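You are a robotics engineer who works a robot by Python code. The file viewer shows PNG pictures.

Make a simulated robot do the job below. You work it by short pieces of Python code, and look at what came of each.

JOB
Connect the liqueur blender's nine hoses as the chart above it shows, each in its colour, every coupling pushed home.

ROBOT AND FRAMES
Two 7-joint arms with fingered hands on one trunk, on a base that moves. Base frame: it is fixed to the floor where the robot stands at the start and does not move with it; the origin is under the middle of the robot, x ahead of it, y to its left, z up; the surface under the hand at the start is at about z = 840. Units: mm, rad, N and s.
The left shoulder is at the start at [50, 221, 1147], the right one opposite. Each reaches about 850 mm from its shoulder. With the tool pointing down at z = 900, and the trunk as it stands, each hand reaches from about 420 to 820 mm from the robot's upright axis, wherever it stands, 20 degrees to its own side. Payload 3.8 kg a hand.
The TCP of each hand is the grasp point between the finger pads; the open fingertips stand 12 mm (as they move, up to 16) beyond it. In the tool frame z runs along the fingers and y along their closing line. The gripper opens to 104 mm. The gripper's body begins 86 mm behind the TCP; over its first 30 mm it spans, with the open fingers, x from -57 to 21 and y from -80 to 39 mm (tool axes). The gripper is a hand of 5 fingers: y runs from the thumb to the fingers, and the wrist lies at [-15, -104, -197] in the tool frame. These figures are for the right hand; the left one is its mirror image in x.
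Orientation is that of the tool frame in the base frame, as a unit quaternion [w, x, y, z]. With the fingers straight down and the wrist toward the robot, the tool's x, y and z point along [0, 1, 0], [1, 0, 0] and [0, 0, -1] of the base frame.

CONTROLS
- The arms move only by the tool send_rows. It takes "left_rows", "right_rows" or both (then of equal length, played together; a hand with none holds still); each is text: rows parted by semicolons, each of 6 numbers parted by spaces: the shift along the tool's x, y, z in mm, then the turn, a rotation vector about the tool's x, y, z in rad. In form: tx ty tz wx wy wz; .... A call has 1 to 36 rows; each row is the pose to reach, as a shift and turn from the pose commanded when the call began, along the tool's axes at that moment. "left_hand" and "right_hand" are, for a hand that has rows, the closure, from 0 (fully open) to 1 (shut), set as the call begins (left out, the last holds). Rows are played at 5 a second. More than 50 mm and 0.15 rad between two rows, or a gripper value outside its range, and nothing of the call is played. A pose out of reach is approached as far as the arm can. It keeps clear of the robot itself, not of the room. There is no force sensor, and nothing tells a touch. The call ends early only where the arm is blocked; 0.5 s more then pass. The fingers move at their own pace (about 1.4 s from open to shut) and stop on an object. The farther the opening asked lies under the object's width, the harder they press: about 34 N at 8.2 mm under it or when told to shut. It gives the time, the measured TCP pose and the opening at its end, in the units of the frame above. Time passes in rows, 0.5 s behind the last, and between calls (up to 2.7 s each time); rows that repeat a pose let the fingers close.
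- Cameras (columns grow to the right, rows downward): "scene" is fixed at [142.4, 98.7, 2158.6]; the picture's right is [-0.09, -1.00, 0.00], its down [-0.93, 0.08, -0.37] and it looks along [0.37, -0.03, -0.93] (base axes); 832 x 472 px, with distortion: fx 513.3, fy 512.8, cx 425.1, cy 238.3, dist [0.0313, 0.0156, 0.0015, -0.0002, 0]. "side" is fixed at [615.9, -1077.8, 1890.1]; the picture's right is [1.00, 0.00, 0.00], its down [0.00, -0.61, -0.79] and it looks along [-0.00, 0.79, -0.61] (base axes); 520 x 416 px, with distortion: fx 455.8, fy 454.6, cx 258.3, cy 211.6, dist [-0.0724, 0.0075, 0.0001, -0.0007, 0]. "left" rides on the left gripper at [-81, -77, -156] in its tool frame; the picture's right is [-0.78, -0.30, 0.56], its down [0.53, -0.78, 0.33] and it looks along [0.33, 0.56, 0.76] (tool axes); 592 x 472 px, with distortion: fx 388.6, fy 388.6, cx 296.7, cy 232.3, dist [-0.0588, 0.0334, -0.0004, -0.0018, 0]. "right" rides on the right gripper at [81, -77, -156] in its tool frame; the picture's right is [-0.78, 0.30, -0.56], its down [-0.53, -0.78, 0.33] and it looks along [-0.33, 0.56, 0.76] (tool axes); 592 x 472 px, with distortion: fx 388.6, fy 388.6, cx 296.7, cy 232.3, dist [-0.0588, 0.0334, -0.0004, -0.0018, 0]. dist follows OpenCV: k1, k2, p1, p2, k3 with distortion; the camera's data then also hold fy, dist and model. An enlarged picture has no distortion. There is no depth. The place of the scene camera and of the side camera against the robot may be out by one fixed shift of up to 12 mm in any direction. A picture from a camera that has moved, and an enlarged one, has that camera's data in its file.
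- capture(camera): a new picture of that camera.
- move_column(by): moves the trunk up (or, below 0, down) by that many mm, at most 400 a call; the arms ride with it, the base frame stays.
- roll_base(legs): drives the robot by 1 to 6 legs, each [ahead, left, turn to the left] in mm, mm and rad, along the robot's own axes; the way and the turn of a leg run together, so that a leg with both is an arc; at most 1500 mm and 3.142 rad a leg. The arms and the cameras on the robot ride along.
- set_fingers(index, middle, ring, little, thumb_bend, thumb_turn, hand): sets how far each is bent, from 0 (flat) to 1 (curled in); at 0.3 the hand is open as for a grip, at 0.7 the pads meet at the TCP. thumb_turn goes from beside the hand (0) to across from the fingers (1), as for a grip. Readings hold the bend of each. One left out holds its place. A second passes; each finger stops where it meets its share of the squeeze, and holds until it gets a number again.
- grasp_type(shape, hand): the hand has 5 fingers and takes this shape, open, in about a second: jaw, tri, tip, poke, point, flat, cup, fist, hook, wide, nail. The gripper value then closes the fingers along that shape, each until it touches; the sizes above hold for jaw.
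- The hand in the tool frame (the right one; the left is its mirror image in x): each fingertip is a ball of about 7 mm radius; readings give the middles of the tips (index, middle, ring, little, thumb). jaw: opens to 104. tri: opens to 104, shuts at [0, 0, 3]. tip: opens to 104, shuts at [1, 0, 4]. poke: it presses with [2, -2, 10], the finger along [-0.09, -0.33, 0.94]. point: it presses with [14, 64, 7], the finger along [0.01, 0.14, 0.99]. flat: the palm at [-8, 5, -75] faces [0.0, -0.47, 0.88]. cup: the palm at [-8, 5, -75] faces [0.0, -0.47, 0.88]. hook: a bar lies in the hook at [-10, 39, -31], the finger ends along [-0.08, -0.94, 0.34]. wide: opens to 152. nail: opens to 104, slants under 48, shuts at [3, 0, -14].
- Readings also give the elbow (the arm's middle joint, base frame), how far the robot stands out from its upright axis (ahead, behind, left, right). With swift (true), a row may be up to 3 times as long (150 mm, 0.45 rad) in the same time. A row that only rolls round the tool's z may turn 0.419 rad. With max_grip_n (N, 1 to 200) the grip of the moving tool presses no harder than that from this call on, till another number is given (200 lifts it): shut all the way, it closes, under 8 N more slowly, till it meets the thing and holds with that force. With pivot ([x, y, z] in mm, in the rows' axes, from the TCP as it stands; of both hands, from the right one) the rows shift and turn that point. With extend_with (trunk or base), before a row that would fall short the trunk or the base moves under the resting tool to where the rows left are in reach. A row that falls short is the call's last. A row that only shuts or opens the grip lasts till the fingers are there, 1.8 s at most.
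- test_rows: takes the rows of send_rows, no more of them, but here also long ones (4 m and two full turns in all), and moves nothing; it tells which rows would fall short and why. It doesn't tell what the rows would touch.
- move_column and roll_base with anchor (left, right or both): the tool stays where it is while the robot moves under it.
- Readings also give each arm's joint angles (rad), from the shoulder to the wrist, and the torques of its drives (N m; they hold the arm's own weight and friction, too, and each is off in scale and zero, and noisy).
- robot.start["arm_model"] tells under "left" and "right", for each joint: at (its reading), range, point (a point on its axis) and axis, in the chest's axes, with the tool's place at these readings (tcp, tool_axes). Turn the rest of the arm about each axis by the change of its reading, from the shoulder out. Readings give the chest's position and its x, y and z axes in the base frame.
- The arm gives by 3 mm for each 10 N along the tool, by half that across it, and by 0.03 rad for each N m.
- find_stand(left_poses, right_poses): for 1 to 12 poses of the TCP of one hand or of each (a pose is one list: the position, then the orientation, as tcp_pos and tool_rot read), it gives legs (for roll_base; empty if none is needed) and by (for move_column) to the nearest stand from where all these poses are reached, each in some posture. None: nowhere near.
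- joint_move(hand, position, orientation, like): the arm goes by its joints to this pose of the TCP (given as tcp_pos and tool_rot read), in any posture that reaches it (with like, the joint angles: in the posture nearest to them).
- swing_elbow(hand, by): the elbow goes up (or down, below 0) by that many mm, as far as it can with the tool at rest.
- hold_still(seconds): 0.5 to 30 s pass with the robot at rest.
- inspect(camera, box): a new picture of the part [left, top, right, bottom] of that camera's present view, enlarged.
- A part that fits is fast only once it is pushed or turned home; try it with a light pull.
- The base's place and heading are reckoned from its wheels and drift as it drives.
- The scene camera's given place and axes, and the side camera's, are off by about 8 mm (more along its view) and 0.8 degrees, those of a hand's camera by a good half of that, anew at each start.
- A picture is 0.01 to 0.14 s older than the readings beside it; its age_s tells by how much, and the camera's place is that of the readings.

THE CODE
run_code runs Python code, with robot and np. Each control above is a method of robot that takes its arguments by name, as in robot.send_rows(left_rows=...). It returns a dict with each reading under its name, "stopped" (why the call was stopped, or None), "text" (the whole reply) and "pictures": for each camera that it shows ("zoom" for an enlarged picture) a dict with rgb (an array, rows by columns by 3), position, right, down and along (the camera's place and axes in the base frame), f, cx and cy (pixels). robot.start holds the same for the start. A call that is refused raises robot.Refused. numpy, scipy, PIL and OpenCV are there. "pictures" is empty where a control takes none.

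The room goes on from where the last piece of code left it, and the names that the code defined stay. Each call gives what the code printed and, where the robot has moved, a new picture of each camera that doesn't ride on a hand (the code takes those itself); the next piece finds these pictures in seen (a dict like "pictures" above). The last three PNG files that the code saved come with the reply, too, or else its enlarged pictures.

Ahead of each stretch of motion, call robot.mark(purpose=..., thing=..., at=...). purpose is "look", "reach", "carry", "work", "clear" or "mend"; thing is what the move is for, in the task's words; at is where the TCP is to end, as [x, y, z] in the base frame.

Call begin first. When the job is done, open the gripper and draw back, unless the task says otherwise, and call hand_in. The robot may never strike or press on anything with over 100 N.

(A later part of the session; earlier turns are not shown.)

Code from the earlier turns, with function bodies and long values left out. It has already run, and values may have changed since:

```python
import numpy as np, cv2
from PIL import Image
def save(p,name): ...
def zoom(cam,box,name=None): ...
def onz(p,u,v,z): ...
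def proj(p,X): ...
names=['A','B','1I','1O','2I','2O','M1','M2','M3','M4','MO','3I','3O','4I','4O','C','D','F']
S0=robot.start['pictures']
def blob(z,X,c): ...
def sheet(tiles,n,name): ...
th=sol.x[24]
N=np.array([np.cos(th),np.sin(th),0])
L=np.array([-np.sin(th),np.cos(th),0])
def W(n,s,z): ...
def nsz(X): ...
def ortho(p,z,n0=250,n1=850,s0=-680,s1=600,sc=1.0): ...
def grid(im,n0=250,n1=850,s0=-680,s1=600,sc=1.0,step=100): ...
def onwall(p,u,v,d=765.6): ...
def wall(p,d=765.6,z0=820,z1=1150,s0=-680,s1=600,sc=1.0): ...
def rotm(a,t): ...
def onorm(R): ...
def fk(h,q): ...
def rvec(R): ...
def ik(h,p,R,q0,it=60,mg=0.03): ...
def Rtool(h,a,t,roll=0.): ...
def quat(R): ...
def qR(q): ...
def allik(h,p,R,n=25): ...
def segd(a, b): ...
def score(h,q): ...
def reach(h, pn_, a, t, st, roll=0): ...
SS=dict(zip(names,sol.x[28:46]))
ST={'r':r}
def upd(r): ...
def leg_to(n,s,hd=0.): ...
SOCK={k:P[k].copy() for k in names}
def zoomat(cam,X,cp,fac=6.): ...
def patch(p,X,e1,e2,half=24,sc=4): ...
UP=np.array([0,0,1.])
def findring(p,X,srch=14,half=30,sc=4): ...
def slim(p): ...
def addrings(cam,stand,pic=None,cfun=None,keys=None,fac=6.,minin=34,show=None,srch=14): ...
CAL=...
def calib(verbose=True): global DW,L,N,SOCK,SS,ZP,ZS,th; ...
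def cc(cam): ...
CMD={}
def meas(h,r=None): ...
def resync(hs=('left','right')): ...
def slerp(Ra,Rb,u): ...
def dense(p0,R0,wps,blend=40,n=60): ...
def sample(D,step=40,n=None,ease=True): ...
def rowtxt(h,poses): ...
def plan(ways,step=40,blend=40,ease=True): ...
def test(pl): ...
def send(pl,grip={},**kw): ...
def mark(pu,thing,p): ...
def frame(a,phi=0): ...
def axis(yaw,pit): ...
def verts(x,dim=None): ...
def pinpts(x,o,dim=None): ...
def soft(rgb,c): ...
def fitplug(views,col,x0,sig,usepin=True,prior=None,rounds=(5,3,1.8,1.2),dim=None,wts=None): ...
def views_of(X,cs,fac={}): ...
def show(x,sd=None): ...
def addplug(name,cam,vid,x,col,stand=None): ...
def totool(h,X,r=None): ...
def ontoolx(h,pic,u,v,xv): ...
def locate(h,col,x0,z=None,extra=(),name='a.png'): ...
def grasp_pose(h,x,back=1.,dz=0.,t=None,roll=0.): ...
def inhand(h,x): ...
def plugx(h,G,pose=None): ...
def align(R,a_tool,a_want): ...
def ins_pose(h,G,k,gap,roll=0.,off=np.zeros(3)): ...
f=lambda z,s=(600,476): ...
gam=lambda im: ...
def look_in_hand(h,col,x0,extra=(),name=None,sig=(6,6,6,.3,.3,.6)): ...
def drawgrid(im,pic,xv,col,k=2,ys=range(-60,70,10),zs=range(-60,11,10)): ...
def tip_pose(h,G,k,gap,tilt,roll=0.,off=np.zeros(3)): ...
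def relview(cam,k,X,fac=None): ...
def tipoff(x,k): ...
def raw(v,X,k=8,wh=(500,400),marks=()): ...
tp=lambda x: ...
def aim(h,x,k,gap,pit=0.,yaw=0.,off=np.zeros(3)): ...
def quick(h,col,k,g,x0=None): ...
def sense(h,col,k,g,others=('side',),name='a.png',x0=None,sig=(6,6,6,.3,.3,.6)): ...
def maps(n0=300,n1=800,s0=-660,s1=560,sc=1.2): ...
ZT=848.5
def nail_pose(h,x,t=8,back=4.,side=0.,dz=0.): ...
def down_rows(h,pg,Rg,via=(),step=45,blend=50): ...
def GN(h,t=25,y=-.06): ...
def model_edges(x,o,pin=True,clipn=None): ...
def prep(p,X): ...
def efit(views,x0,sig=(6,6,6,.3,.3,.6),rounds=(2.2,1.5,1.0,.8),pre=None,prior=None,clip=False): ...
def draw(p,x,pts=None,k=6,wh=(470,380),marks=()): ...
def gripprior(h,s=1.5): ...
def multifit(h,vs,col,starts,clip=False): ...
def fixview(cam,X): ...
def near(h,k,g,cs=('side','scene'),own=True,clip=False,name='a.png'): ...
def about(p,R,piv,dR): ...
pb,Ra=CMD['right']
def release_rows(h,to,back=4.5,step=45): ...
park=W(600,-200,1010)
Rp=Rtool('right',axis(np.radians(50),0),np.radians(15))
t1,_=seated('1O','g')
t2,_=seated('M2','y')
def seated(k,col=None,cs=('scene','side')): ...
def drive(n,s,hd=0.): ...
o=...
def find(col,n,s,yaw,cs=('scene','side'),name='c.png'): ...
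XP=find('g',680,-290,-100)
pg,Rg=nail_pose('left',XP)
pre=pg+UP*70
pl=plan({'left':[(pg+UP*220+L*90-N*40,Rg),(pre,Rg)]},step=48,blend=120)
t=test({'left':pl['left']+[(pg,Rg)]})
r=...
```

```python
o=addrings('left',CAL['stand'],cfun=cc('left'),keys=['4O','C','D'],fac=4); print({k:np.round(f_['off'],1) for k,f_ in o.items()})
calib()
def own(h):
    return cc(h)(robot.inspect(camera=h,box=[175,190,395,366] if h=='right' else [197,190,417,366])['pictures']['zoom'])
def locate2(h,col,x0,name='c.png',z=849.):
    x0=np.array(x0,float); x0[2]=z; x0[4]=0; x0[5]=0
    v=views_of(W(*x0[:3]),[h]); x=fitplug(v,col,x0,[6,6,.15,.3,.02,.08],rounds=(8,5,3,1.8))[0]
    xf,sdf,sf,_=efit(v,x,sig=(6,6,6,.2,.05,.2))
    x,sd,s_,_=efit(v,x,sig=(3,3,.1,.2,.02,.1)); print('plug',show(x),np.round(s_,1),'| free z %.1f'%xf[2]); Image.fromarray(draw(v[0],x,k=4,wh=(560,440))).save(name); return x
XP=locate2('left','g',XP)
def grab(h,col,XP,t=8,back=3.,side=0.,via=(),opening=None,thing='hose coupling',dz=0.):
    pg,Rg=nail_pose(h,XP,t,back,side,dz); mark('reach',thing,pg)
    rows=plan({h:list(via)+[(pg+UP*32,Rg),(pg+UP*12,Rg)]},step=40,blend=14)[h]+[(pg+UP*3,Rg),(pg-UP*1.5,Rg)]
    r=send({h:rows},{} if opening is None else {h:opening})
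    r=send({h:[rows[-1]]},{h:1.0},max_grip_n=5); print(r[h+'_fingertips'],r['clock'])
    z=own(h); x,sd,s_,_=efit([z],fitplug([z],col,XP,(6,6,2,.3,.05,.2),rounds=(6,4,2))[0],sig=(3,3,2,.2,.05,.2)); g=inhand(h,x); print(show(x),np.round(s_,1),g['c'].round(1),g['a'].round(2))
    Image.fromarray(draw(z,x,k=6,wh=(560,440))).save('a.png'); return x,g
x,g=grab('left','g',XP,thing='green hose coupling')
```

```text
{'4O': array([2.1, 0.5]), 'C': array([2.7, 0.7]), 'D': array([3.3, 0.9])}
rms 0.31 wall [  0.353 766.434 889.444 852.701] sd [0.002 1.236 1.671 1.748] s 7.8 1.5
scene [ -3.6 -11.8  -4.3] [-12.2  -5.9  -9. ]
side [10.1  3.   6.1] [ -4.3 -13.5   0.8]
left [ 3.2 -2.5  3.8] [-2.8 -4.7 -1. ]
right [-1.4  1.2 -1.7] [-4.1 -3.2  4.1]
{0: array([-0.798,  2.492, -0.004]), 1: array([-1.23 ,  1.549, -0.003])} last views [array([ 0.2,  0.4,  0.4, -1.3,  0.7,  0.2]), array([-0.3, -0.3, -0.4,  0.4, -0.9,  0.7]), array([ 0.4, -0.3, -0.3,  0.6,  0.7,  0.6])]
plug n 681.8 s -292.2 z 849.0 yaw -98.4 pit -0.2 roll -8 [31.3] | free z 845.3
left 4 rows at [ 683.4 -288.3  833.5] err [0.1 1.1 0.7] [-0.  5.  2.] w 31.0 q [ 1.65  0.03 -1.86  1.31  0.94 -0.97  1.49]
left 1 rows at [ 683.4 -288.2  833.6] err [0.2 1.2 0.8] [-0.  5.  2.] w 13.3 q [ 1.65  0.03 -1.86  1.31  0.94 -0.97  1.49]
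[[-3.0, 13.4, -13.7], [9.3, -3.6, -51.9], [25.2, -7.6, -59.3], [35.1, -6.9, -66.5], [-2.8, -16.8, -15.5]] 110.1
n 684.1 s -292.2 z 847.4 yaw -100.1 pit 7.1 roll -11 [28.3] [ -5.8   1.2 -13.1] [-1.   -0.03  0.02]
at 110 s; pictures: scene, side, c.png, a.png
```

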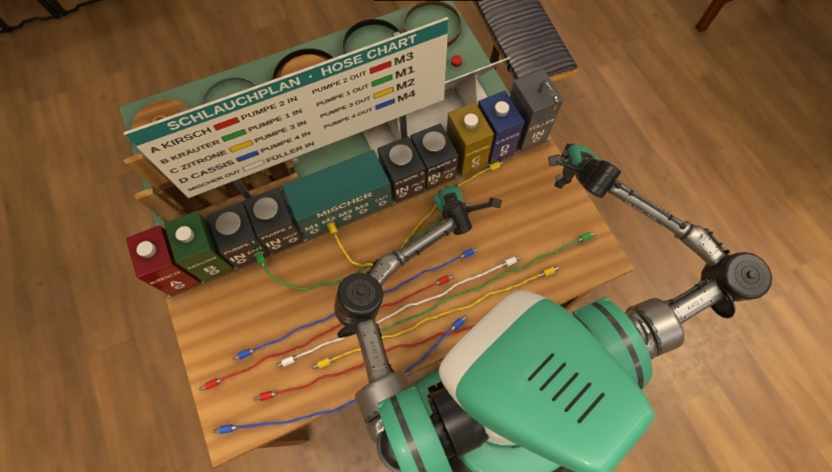

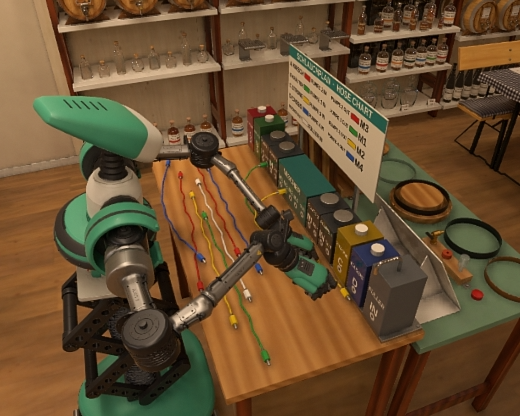

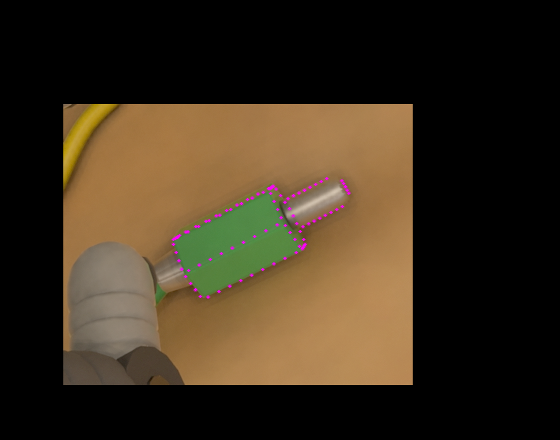

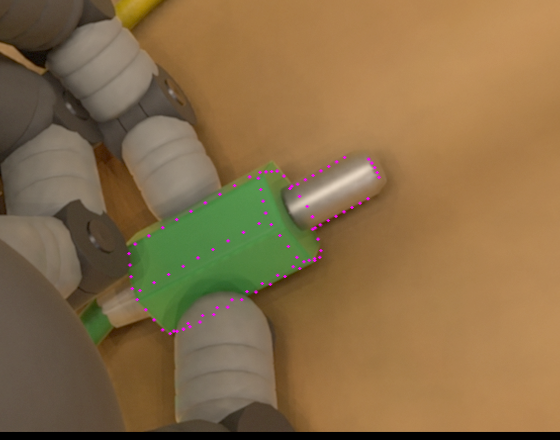

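```python
def carry(h,k,vias,roll,gap=16,tilt=14,t_eff=8,thing='hose',step=46,blend=70,check=True):
    """vias: (n,s,z,share of the turn)"""
    p0,R0=CMD[h]; pi_,Ri=tip_pose(h,GN(h,t_eff,0.),k,gap,tilt,roll)
    lift=[(p0+UP*d,R0) for d in(4,11,20)]; sv=CMD[h]; CMD[h]=lift[-1]
    way=plan({h:[(W(*v[:3]),slerp(R0,Ri,v[3])) for v in vias]+[(pi_-N*30+UP*6,Ri),(pi_,Ri)]},step=step,blend=blend)[h]; CMD[h]=sv
    pe,Re=tip_pose(h,GN(h,t_eff,0.),k,-23,tilt,roll); pe=pe+UP*30*np.sin(np.radians(tilt))
    t=test({h:(lift+way)[-35:]+[(pe,Re)]})
    if not t.startswith('every'): print(t[:420]); return False
    if len(lift+way)>36: print('too long',len(way)); return False
    mark('carry',thing,pi_)
    if check:
        r=send({h:lift})
        if not 6<r[h+'_width']<17.5: print('not held'); return False
        r=send({h:way})
    else: r=send({h:lift+way})
    print(r[h+'_fingertips'],r['clock']); return True
def ringshift(cam,z,k):
    ds=[];ws=[]
    for kk in sorted(names,key=lambda n:abs(SS[n]-SS[k]))[:3]:
        if abs(SS[kk]-SS[k])>110 or kk in DONE: continue
        u,v=proj(z,SOCK[kk])[0]
        if not(10<u<z['rgb'].shape[1]-10 and 10<v<z['rgb'].shape[0]-10): continue
        fr=findring(z,SOCK[kk],14 if cam in('left','right') else 4)
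        if fr and fr['inl']>=32: ds.append(fr['uv']-proj(z,SOCK[kk])[0]); ws.append(3 if kk==k else 1)
    if ds:
        d=np.average(ds,0,ws); z['cx']+=d[0]; z['cy']+=d[1]; return (d/z['f']*np.linalg.norm(SOCK[k]-z['position'])).round(1)
DONE={'1O','M2'}
def look(h,col,k,starts=None,cs=('side','scene'),use=(1,),name='a.png',clip=False):
    starts=starts or [plugx(h,GN(h,t,0.)) for t in(0,10,22)]; X=W(*starts[0][:3])+N*22
    z=cc(h)(robot.inspect(camera=h,box=[150,180,390,372] if h=='right' else [202,180,442,372])['pictures']['zoom'])
    vs=[z]+[fixview(c,X) for c in cs]; sh=[ringshift(c,v,k) for c,v in zip((h,*cs),vs)]
    st=[]
    for x0 in starts:
        try: st.append(fitplug([z],col,x0,(4,4,4,.25,.15,.4),rounds=(6,3,1.8),prior=gripprior(h),usepin=False)[0])
        except Exception as e: st.append(x0)
    out=multifit(h,[z]+[vs[i] for i in use],col,st,clip); x=out[0][1]; g=inhand(h,x)
    print('rings',sh)
    seen_=[]
    for o in out:
        t=tipoff(o[1],k)
        if all(np.linalg.norm(t-s_)>1.2 for s_ in seen_) and len(seen_)<3: seen_.append(t); print(round(o[0],1),show(o[1]),np.round(o[3],1),'tip',t.round(1))
    print('in hand',g['c'].round(1),g['a'].round(2))
    mk=[(SOCK[k],(0,255,0)),(SOCK[k]+N*min(0,tipoff(x,k)[0]),(0,255,255))]
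    sheet([draw(v,x,k=7,wh=(500,400),marks=mk) for v in vs],len(vs),name); return x,g,vs
ok=carry('left','M1',[(672,-270,915,.05),(640,-90,965,.5),(660,80,945,.92)],roll=25,thing='green hose to M1')
if ok: x,g,vs=look('left','g','M1')
```

```text
left 3 rows at [ 684.  -289.1  853.8] err [0.8 0.4 1. ] [-0.  5.  2.] w 12.4 q [ 1.7   0.04 -1.85  1.34  0.98 -1.    1.48]
left 16 rows at [720.1  99.9 870.6] err [0.2 1.4 0.5] [-3.  3. -2.] w 12.3 q [ 1.69  0.93 -1.74  1.71  1.11 -1.31  2.56]
[[-2.7, 11.7, -13.3], [9.3, -3.4, -57.8], [25.6, -6.6, -64.4], [37.1, -6.6, -69.6], [-2.6, -15.1, -14.9]] 114.8
rings [array([-1.3,  0.6]), array([0.1, 0.1]), array([-0.1, -0.1])]
71.6 n 722.7 s 106.8 z 883.9 yaw -2.4 pit 9.7 roll -13 [40.2 31.4] tip [-14.2   3.5  -0.5]
46.6 n 722.4 s 106.0 z 882.6 yaw -0.2 pit 9.7 roll -20 [27.3 19.3] tip [-14.4   3.8  -1.8]
in hand [ -7.6   1.1 -13.2] [-0.98 -0.01  0.22]
at 115 s; pictures: scene, side, a.png
```

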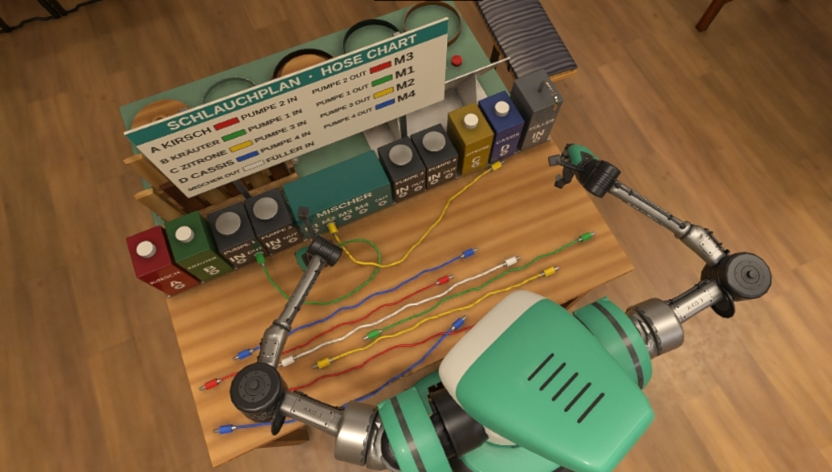

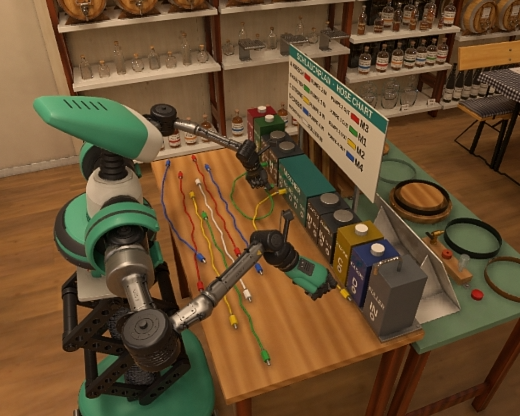

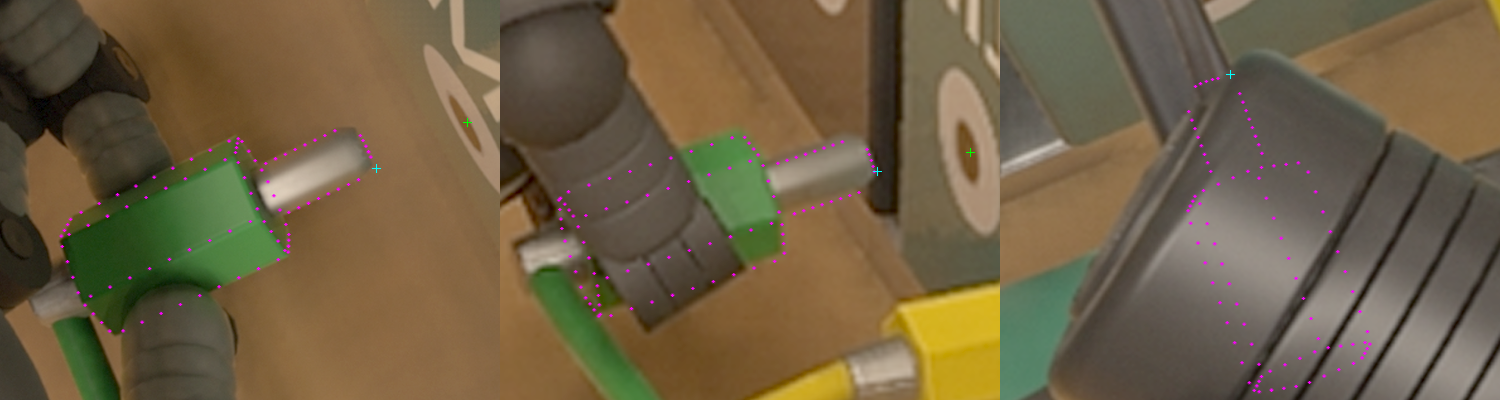

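```python
def relook(h,col,k,g,cs=('side',),name='a.png',use_own=True):
    x0=plugx(h,g); X=W(*x0[:3])+N*22
    z=cc(h)(robot.inspect(camera=h,box=[150,180,390,372] if h=='right' else [202,180,442,372])['pictures']['zoom'])
    vs=[z]+[fixview(c,X) for c in cs]; sh=[ringshift(c,v,k) for c,v in zip((h,*cs),vs)]; pre=[prep(p,X) for p in vs]; out=[]
    for d in([0,0,0,0,0,0],[0,0,0,0,.06,0],[0,0,0,0,-.06,0],[0,1.2,0,0,0,0],[0,-1.2,0,0,0,0]):
        x1=efit(vs[:1],x0+d,sig=(2,2,.7,.1,.06,.2),pre=pre[:1],rounds=(2.2,1.5,1))[0]
        x,sd,s_,_=efit(vs,x1,sig=(2,2,2,.1,.1,.2),pre=pre); out.append((sum(s_),x,s_))
    out.sort(key=lambda o:-o[0]); x=out[0][1]; g=inhand(h,x)
    print('rings',sh,'pred',tipoff(x0,k).round(1)); 
    for o in out[:3]: print(' ',round(o[0],1),show(o[1]),np.round(o[2],1),'tip',tipoff(o[1],k).round(1))
    mk=[(SOCK[k],(0,255,0)),(SOCK[k]+N*min(0,tipoff(x,k)[0]),(0,255,255))]
    sheet([draw(v,x,k=8,wh=(560,420),marks=mk) for v in vs],len(vs),name); return x,g,vs
def close_in(h,k,x,gap=3.):
    e=tipoff(x,k); pb,Ra=CMD[h]; p1=pb-L*e[1]-UP*e[2]+N*(-e[0]-gap)
    return send({h:[(pb+(p1-pb)*.6,Ra),(p1,Ra)]})
r=close_in('left','M1',x)
x,g,vs=relook('left','g','M1',g)
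save(zoomat('scene',W(690,60,880),cc('scene')(S0['scene'])),'b.png')
```

```text
left 2 rows at [731.6  95.9 870.8] err [0.6 1.  0.2] [-2. -1. -0.] w 12.3 q [ 1.68  0.89 -1.74  1.66  1.12 -1.3   2.55]
rings [None, array([0.1, 0.1])] pred [-2.8 -0.4 -0.2]
  65.1 n 732.4 s 103.2 z 885.2 yaw -2.8 pit 8.2 roll -13 [46.3 18.8] tip [-4.3 -0.3  0.1]
  64.1 n 732.4 s 103.2 z 885.4 yaw -2.8 pit 8.2 roll -12 [43.2 20.9] tip [-4.4 -0.3  0.3]
  62.3 n 732.4 s 103.2 z 885.1 yaw -2.8 pit 8.2 roll -13 [45.  17.3] tip [-4.4 -0.3 -0. ]
at 116 s; pictures: scene, side, a.png, b.png
```

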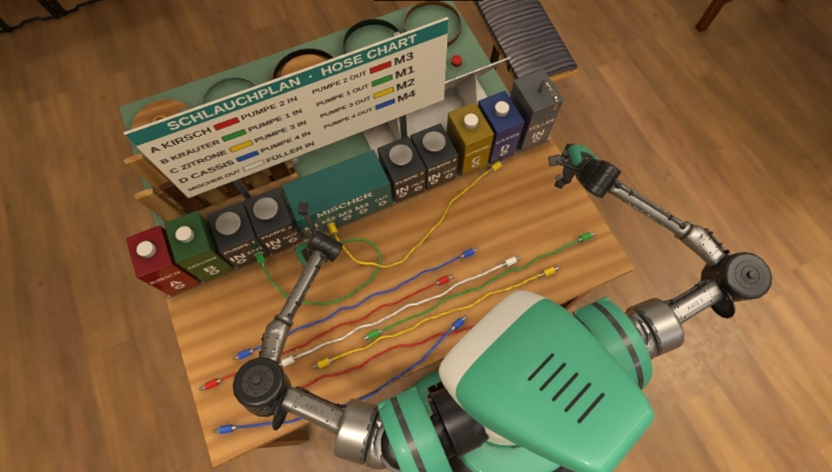

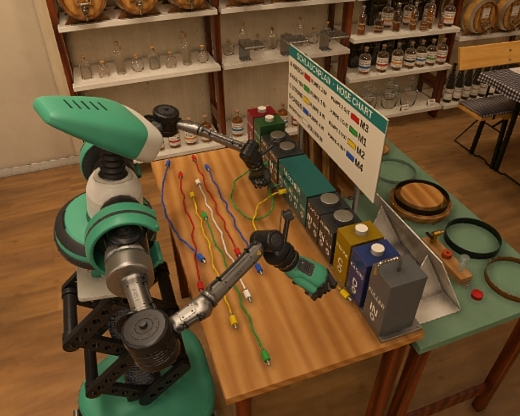

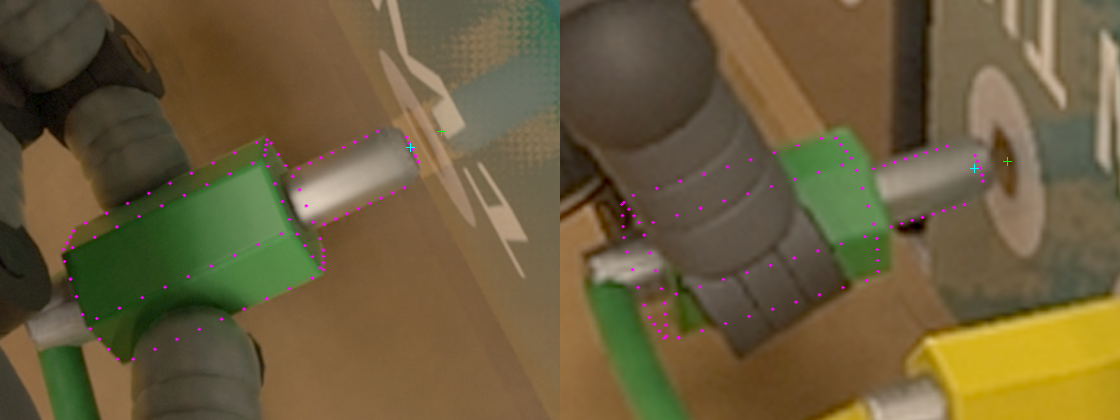

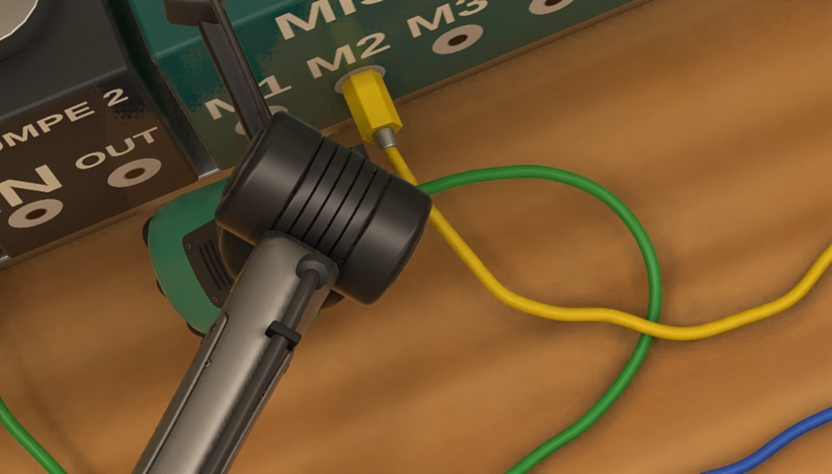

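```python
def enter(h,k,x,thing,gap=None):
    e=tipoff(x,k); gap=-e[0] if gap is None else gap; pb,Ra=CMD[h]; p1=pb-L*e[1]-UP*e[2]+N*gap
    a=axis(x[3],x[4]); lat=(a-N*(a@N))*32; extra=30*(1-a@N)
    rows=[(p1+N*d+lat*u-N*extra*u,Ra) for d,u in((0.5,0),(4.5,.3),(9,.85))]
    ST['home']=p1+lat+N*(16-extra); mark('work',thing,ST['home'])
    p_before=meas(h)[0]; r=send({h:rows}); return r
def push(h,over=7.):
    pb,Ra=CMD[h]; ph=ST['home']
    r=send({h:[(pb+(ph-pb)*.15,Ra),(pb+(ph-pb)*.5,Ra),(ph+N*2,Ra),(ph+N*over,Ra)]},{h:1.0},max_grip_n=30); print(r[h+'_fingertips']); return r
def peek(h,k,g,name='a.png',depth=None):
    x0=plugx(h,g); z=cc(h)(robot.inspect(camera=h,box=[150,180,390,372] if h=='right' else [202,180,442,372])['pictures']['zoom']); v=fixview('side',SOCK[k]-N*14)
    return np.hstack([draw(z,x0,k=6,wh=(440,340)),draw(v,x0,k=6,wh=(440,340))])
r=enter('left','M1',x,'green hose into M1',gap=2.8)
a1=peek('left','M1',g); print(tipoff(plugx('left',g),'M1').round(1))
Image.fromarray(a1).save('a.png')
```

```text
left 3 rows at [740.9  94.8 873.9] err [-1.6  0.9 -0.5] [-4.  2.  3.] w 12.4 q [ 1.68  0.86 -1.73  1.62  1.13 -1.3   2.53]
[ 5.  -1.3  3.1]
at 117 s; pictures: scene, side, a.png
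```

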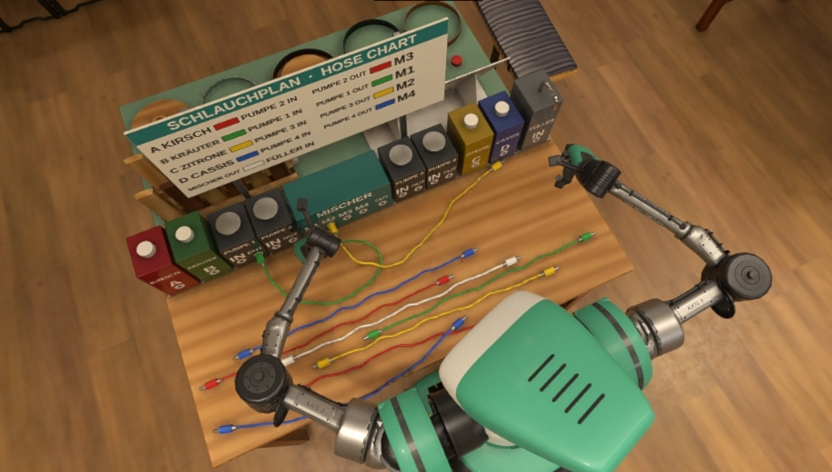

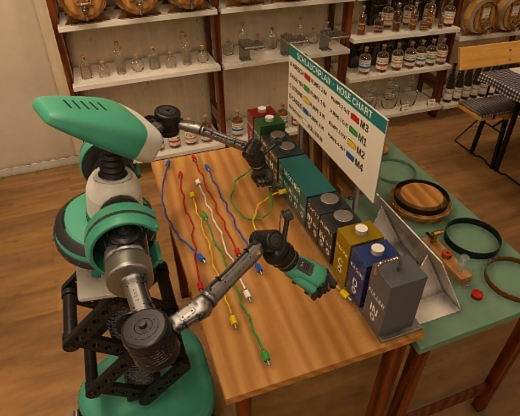

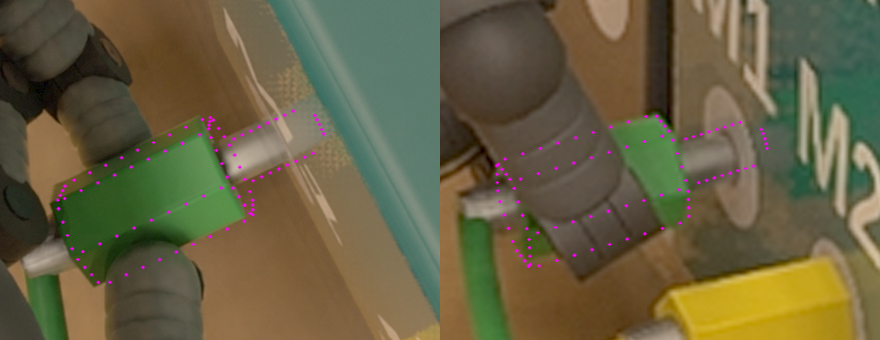

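```python
r=push('left')
a1=peek('left','M1',g); Image.fromarray(a1).save('c.png')
pb,Ra=CMD['left']
park=W(600,330,1000); Rp=Rtool('left',axis(np.radians(45),0),np.radians(12))
mark('clear','green hose in M1',park)
r=send({'left':release_rows('left',[(W(690,140,975),slerp(Ra,Rp,.3)),(park,Rp)])},{'left':0.70},max_grip_n=200)
DONE.add('M1'); t1,_=seated('M1')
def maps(n0=300,n1=800,s0=-660,s1=560,sc=1.2,name='a.png'):
    zs=cc('side')(zoom('side',[140,140,400,400])); zc=cc('scene')(zoom('scene',[170,140,640,450]))
    Image.fromarray(np.vstack([grid(ortho(z,845,n0,n1,s0,s1,sc),n0,n1,s0,s1,sc,50) for z in(zc,zs)])).save(name)
maps()
```

```text
left 4 rows at [748.3  96.5 874.1] err [-8.2  2.7 -1. ] [-3.  2.  5.] w 10.4 q [ 1.67  0.83 -1.72  1.56  1.14 -1.3   2.51]
[[-3.2, 10.8, -13.3], [8.5, -2.7, -59.2], [24.2, -3.7, -64.6], [37.3, -5.8, -70.0], [-2.3, -12.8, -15.3]]
left 12 rows at [ 598.5  330.2 1000.1] err [-1.5  0.2  0.1] [-0. -2. -1.] w 32.5 q [ 2.27  1.09 -2.17  1.61  1.41 -2.01  2.79]
M1 gap 1.4 n 751.1 s 102.3 z 890.0 yaw -1.7 pit 0.3 roll -8 [25.6 21.6]
at 121 s; pictures: scene, side, c.png, a.png
```

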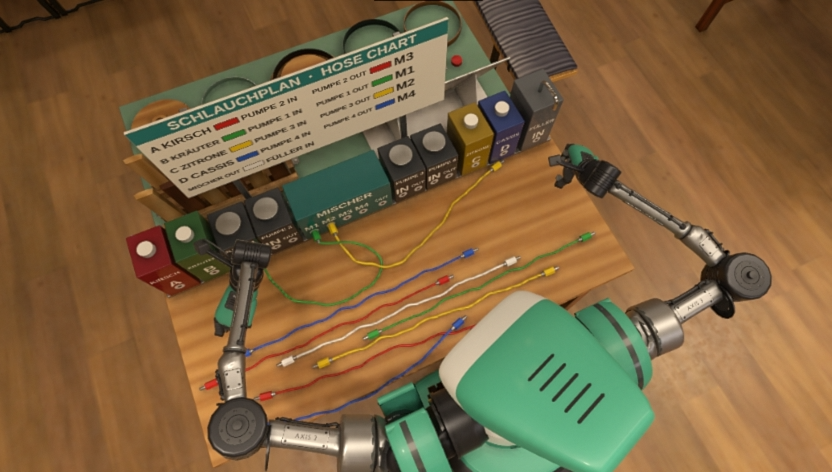

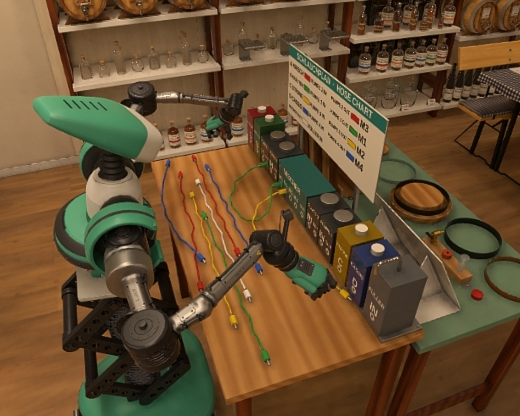

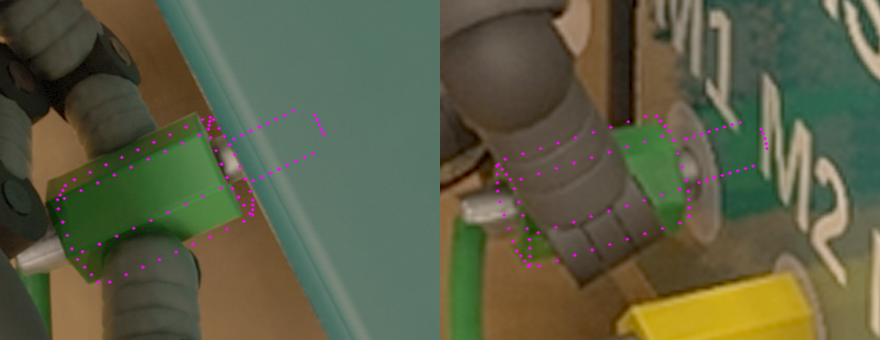

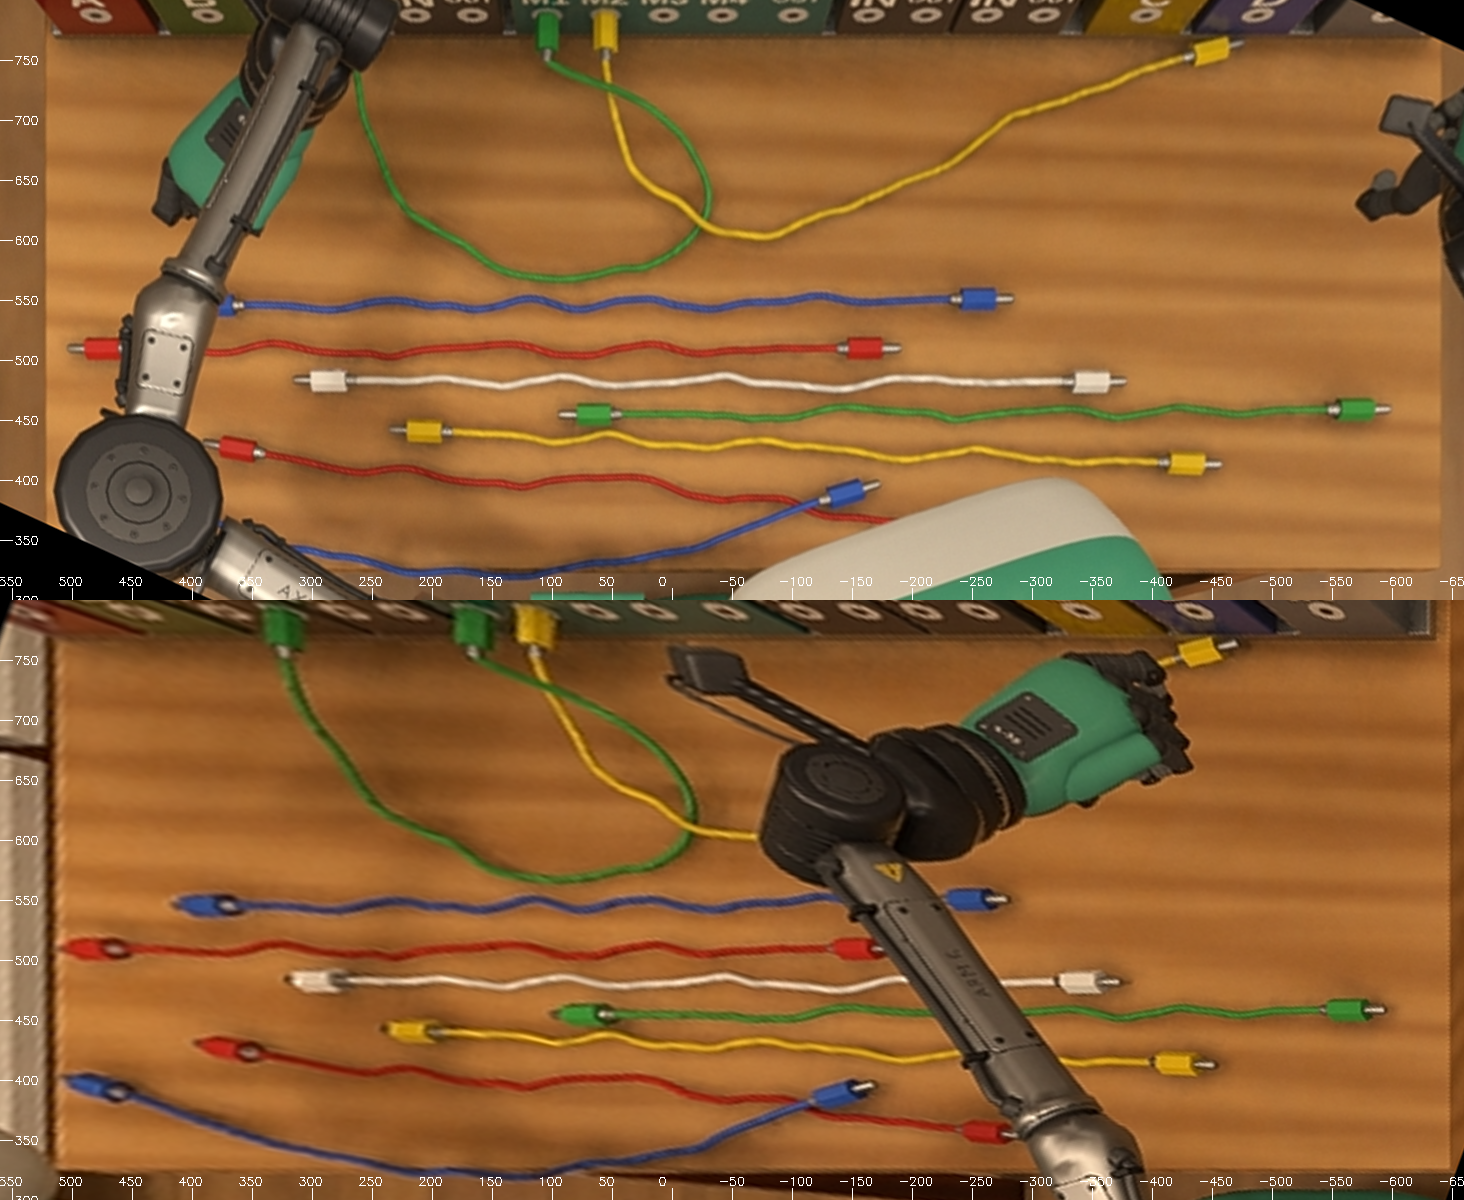

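```python
def seated(k,cs=('scene','side')):
    X=SOCK[k]-N*14; vs=[v for v in[fixview(c,X) for c in cs] if v is not None]; pre=[prep(p,X) for p in vs]
    os_=[efit(vs,[DW-14.5-d,SS[k],ZS,0,0,ro],sig=(3,.5,.5,.04,.04,.5),clip=True,pre=pre,rounds=(1.5,1,.8)) for ro in np.arange(-2,2)*np.pi/12 for d in(0,2.5,5)]
    best=max(os_,key=lambda o:sum(o[2])); x=best[0]; print(k,'gap %.1f'%(DW-14.6-x[0]),show(x),np.round(best[2],1))
    return [raw(v,X,k=7,wh=(380,380)) for v in vs],x
t1,_=seated('M1'); t2,_=seated('M2'); sheet(t1+t2,4,'a.png')
```

```text
M1 gap 1.6 n 750.3 s 102.2 z 890.1 yaw -1.0 pit 0.4 roll -6 [23.4 28.8]
M2 gap 0.2 n 751.6 s 55.1 z 890.1 yaw -0.7 pit 0.8 roll -23 [22.7 33.4]
at 121 s; pictures: a.png
```

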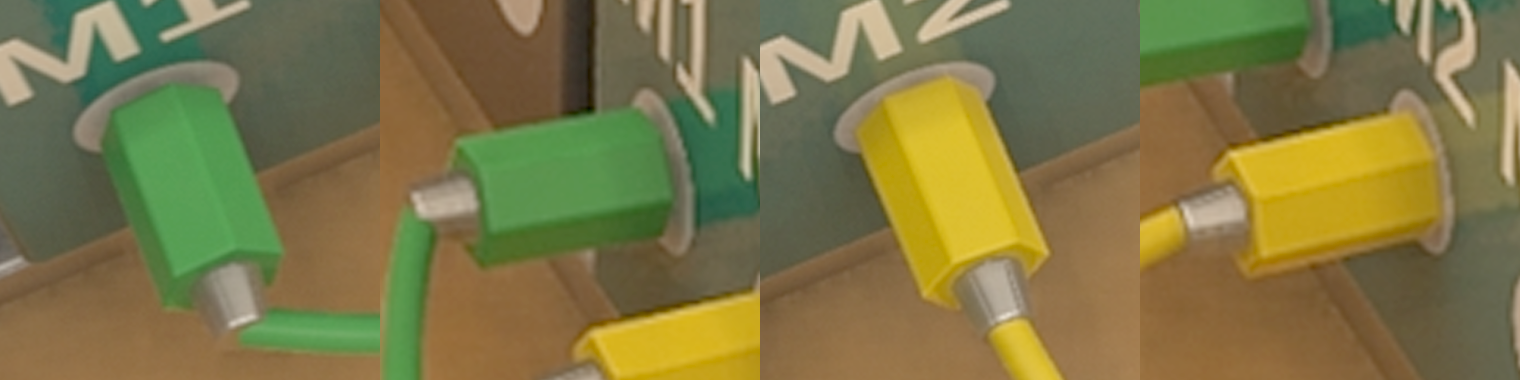

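```python
xs=np.array([DW-16,SS['M1'],ZS,0,0,0])
Rh=Rtool('left',N,np.radians(22),-np.radians(25)); ph=W(*xs[:3])-N*2.5-Rh@np.array([-2.3,-1,-13.5])
mark('mend','green hose in M1',ph)
pl=plan({'left':[(ph-Rh[:,2]*70-N*10+L*10,Rh),(ph-Rh[:,2]*14,Rh)]},step=45,blend=40)['left']+[(ph-Rh[:,2]*4,Rh),(ph,Rh)]
r=send({'left':pl})
r=send({'left':[(ph,Rh)]},{'left':1.0},max_grip_n=32); print(r['left_fingertips'],r['left_joint torques'])
def shot(h,k):
    z=cc(h)(robot.inspect(camera=h,box=[200,205,370,341] if h=='right' else [222,205,392,341])['pictures']['zoom']); v=fixview('side',SOCK[k]-N*14)
    return np.hstack([raw(z,SOCK[k]-N*14,k=8,wh=(440,340)),raw(v,SOCK[k]-N*14,k=8,wh=(440,340))])
a1=shot('left','M1')
r=send({'left':[(ph+N*4,Rh),(ph+N*9,Rh)]}); print(r['left_fingertips'],r['left_joint torques'])
a2=shot('left','M1'); Image.fromarray(np.vstack([a1,a2])).save('a.png')
```

```text
left 12 rows at [750.3  98.8 876.8] err [-0.6  1.5 -0.1] [-4. -1.  4.] w 32.5 q [ 1.92  0.76 -2.05  1.54  1.33 -1.2   2.64]
left 1 rows at [750.4  97.8 879. ] err [-0.4  0.5  2.1] [-5. -2. -2.] w 6.5 q [ 1.92  0.77 -2.05  1.55  1.33 -1.2   2.64]
[[-4.0, 9.6, -12.0], [8.1, -2.9, -52.9], [24.6, -6.8, -61.5], [36.5, -7.7, -65.6], [-3.2, -16.4, -13.9]] [13.63, 0.5, 5.49, -0.14, -0.6, -0.21, 0.34]
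left 2 rows at [751.9  98.4 877.5] err [-8.   1.   0.6] [-3.  2.  1.] w 6.1 q [ 1.91  0.75 -2.04  1.52  1.34 -1.2   2.62]
[[-3.0, 9.9, -12.6], [8.2, -2.0, -58.1], [24.9, -6.0, -64.3], [37.3, -5.6, -70.1], [-2.4, -15.0, -13.9]] [17.24, 0.34, 8.27, -3.18, -2.37, 1.58, 0.71]
at 127 s; pictures: scene, side, a.png
```

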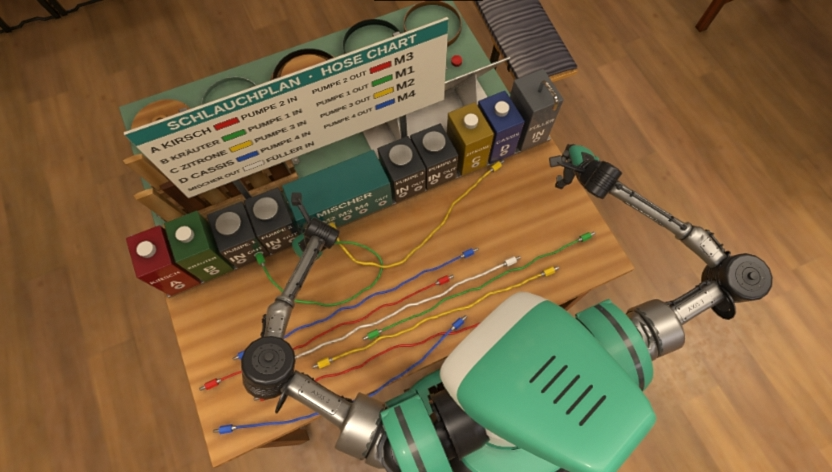

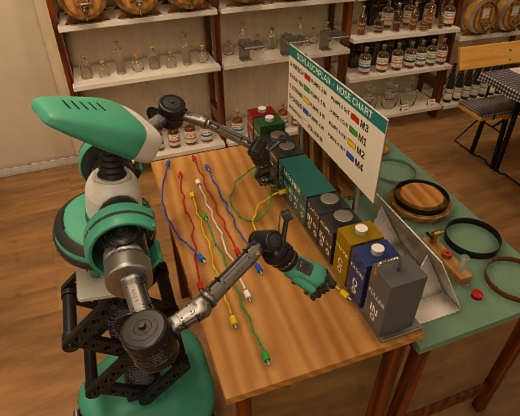

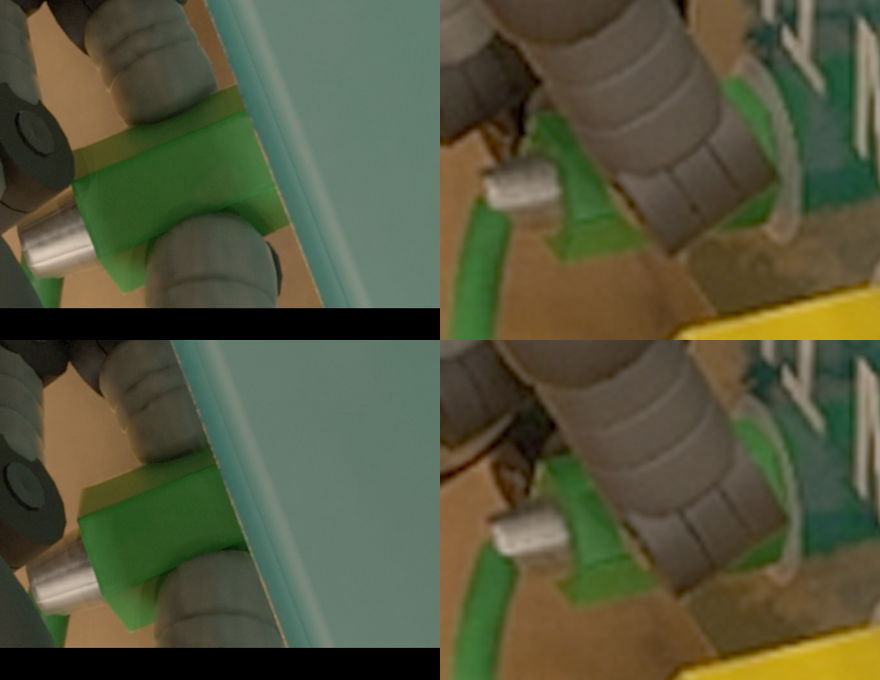

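```python
r=send({'left':[(ph+N*12.5,Rh)]}); print(r['left_fingertips'],r['left_joint torques'])
a3=shot('left','M1'); Image.fromarray(np.vstack([a2,a3])).save('a.png')
```

```text
left 1 rows at [753.6  98.3 879. ] err [-9.8  0.9  2.1] [-2.  1.  4.] w 6.1 q [ 1.91  0.74 -2.04  1.51  1.34 -1.2   2.62]
[[-2.8, 10.2, -12.1], [8.2, -2.0, -58.1], [24.6, -5.3, -64.8], [36.7, -5.0, -70.9], [-0.5, -14.6, -14.6]] [17.99, -0.79, 9.28, -5.12, -2.85, 2.31, 0.66]
at 127 s; pictures: scene, side, a.png
```

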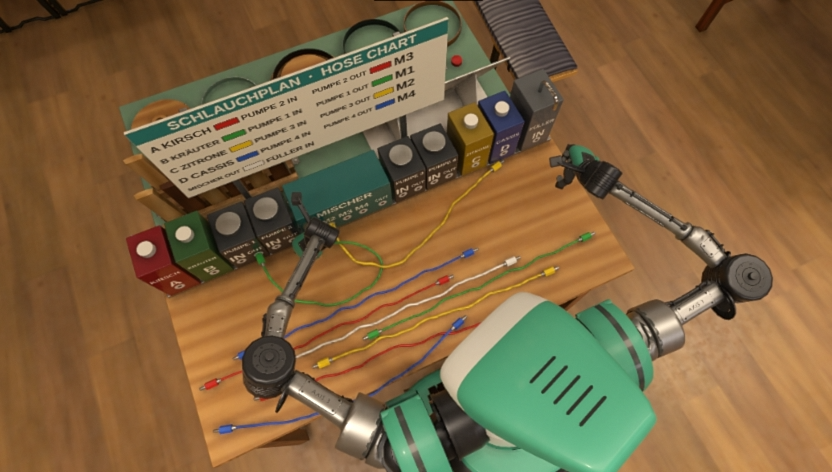

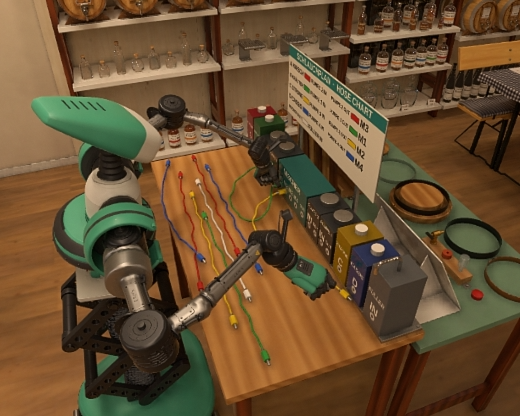

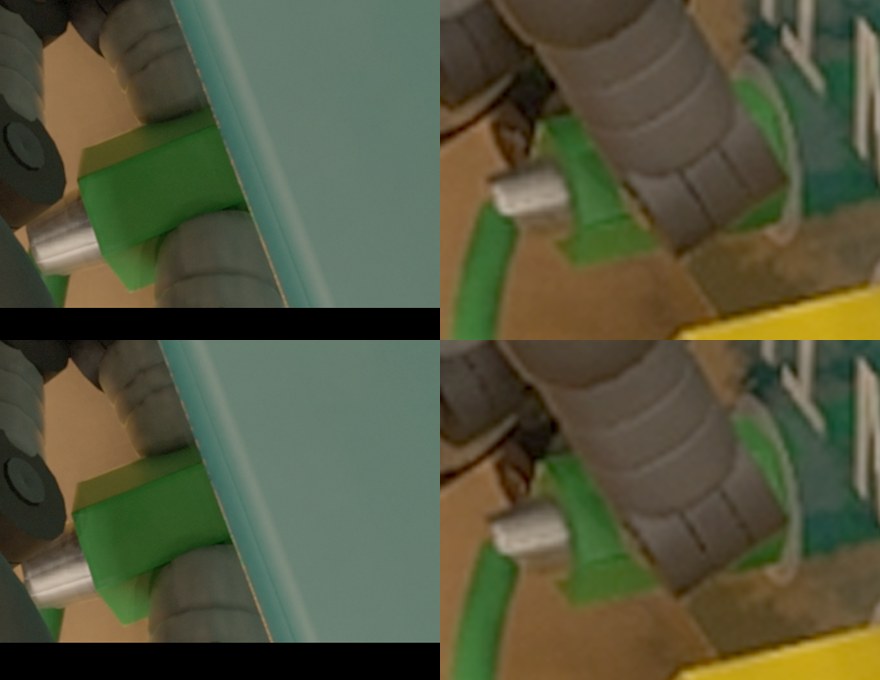

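```python
def hoseline(col,n0,n1,s0,s1,cam='scene',z=845.,name='c.png'):
    v=fixview(cam,W((n0+n1)/2,(s0+s1)/2,z)); im=ortho(v,z,n0,n1,s0,s1,3.); m=soft(im,col)>.3
    Image.fromarray(grid(im,n0,n1,s0,s1,3.,20)).save(name); out=[]
    for j in range(0,m.shape[1],30):
        i=np.nonzero(m[:,j])[0]
        if len(i): out.append((round(n1-i.mean()/3,1),round(s1-j/3),round(len(i)/3,1)))
    return out
print([tuple(map(float,o)) for o in hoseline('y',620,745,-380,-180)])
```

```text
[(639.7, -180.0, 7.0), (644.7, -190.0, 7.0), (648.8, -200.0, 6.7), (652.2, -210.0, 6.7), (655.8, -220.0, 6.7), (660.5, -230.0, 7.3), (667.3, -240.0, 8.3), (675.7, -250.0, 8.3), (683.7, -260.0, 8.3), (692.0, -270.0, 8.3), (700.0, -280.0, 7.7), (704.0, -290.0, 7.0), (706.8, -300.0, 6.7), (710.2, -310.0, 6.7), (712.7, -320.0, 7.0), (716.2, -330.0, 7.3), (720.7, -340.0, 7.0), (723.8, -350.0, 6.7), (726.7, -360.0, 7.0), (730.8, -370.0, 7.3)]
at 127 s; pictures: c.png
```

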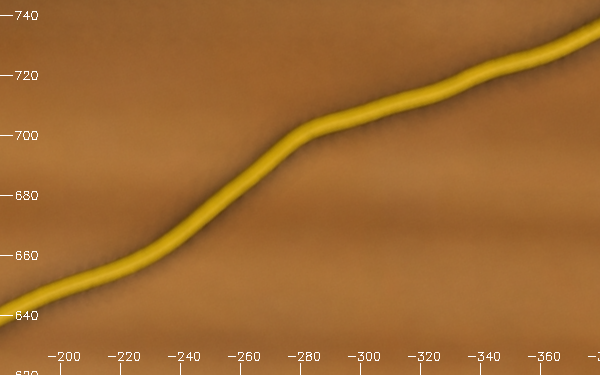

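```python
xh=np.array([696.,-275,ZT,np.radians(-60),0,0]); pg,Rg=nail_pose('left',xh,t=5,back=0)
pb,Ra=CMD['left']
mark('clear','green hose in M1',pb+UP*60)
r=send({'left':[(pb-N*11,Ra)]})
mark('reach','yellow hose',pg)
rows=release_rows('left',[(W(690,60,965),slerp(Ra,Rg,.2)),(pg+UP*90+L*40-N*15,Rg),(pg+UP*14,Rg)],back=0)+[(pg+UP*3,Rg),(pg-UP*1.5,Rg)]
t=test({'left':rows}); print(t[:200])
if t.startswith('every'):
    r=send({'left':rows},{'left':0.73},max_grip_n=200)
    t1,_=seated('M1')
    Image.fromarray(gam(own('left')['rgb'])).save('a.png')
```

```text
left 1 rows at [752.5  98.1 877.6] err [0.1 0.8 0.7] [-1. -2.  0.] w 5.4 q [ 1.91  0.76 -2.04  1.54  1.33 -1.21  2.63]
every row is in reach
left fingertips at the last pose, as now bent (base frame): [[757.0, -10.0, 846.0], [737.0, -8.0, 891.0], [722.0, 0.0, 896.0], [712.0, 8.0, 901.0], [739.0, -27.0, 848.0]]
left 17 rows at [ 697.7 -273.7  833. ] err [1.2 0.2 0.2] [-0.  0. -1.] w 27.9 q [ 1.58 -0.2  -1.79  1.01  0.91 -1.43  1.91]
M1 gap -0.3 n 752.1 s 102.0 z 889.8 yaw 0.0 pit 2.0 roll -6 [27.3 19.5]
at 133 s; pictures: scene, side, a.png
```

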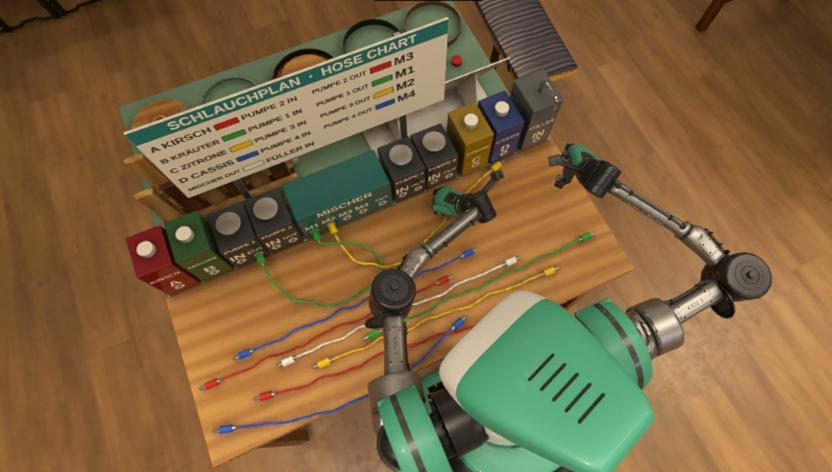

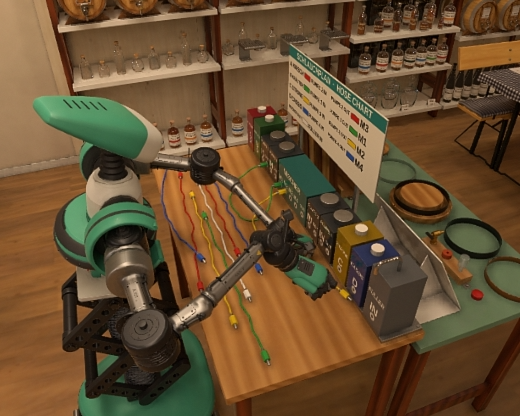

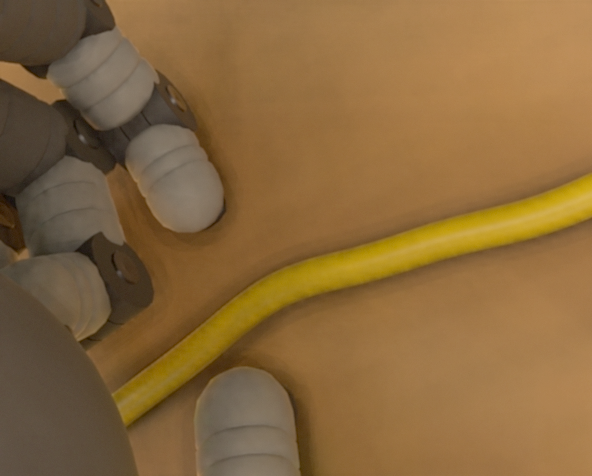

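```python
p0,R0=CMD['left']; p0=p0-UP*1.5
r=send({'left':[(p0,R0)]},{'left':1.0},max_grip_n=12); print(r['left_fingertips'])
za=own('left')
tgt=p0+N*(-92)+L*138+UP*8; R1=rotm(UP,np.radians(-4))@R0
mark('work','yellow hose, drawn off the wall',tgt)
r=send(plan({'left':[(p0+N*-14+L*20+UP*4,R0),(tgt,R1)]},step=26,blend=15)); print(r['left_fingertips'])
Image.fromarray(np.hstack([gam(za['rgb']),gam(own('left')['rgb'])])).save('a.png')
save(zoomat('scene',W(680,-280,850),cc('scene')(S0['scene']),4),'b.png')
```

```text
left 1 rows at [ 698.3 -272.9  832.9] err [1.8 1.  1.6] [ 1. -1. -1.] w 18.8 q [ 1.57 -0.2  -1.77  1.01  0.88 -1.44  1.91]
[[-3.9, 13.4, -14.0], [8.0, -2.9, -46.8], [25.5, -7.0, -56.4], [37.0, -8.3, -61.7], [-1.6, -16.7, -14.7]]
left 8 rows at [ 604.4 -135.7  839.8] err [-0.1  0.2  0.5] [1. 3. 5.] w 0.1 q [ 1.52  0.41 -1.71  1.91  0.72 -1.64  2.05]
[[-4.6, 4.1, -12.6], [8.6, -3.0, -58.0], [24.8, -6.5, -63.9], [37.2, -6.4, -69.9], [-3.4, -11.3, -14.1]]
at 136 s; pictures: scene, side, a.png, b.png
```

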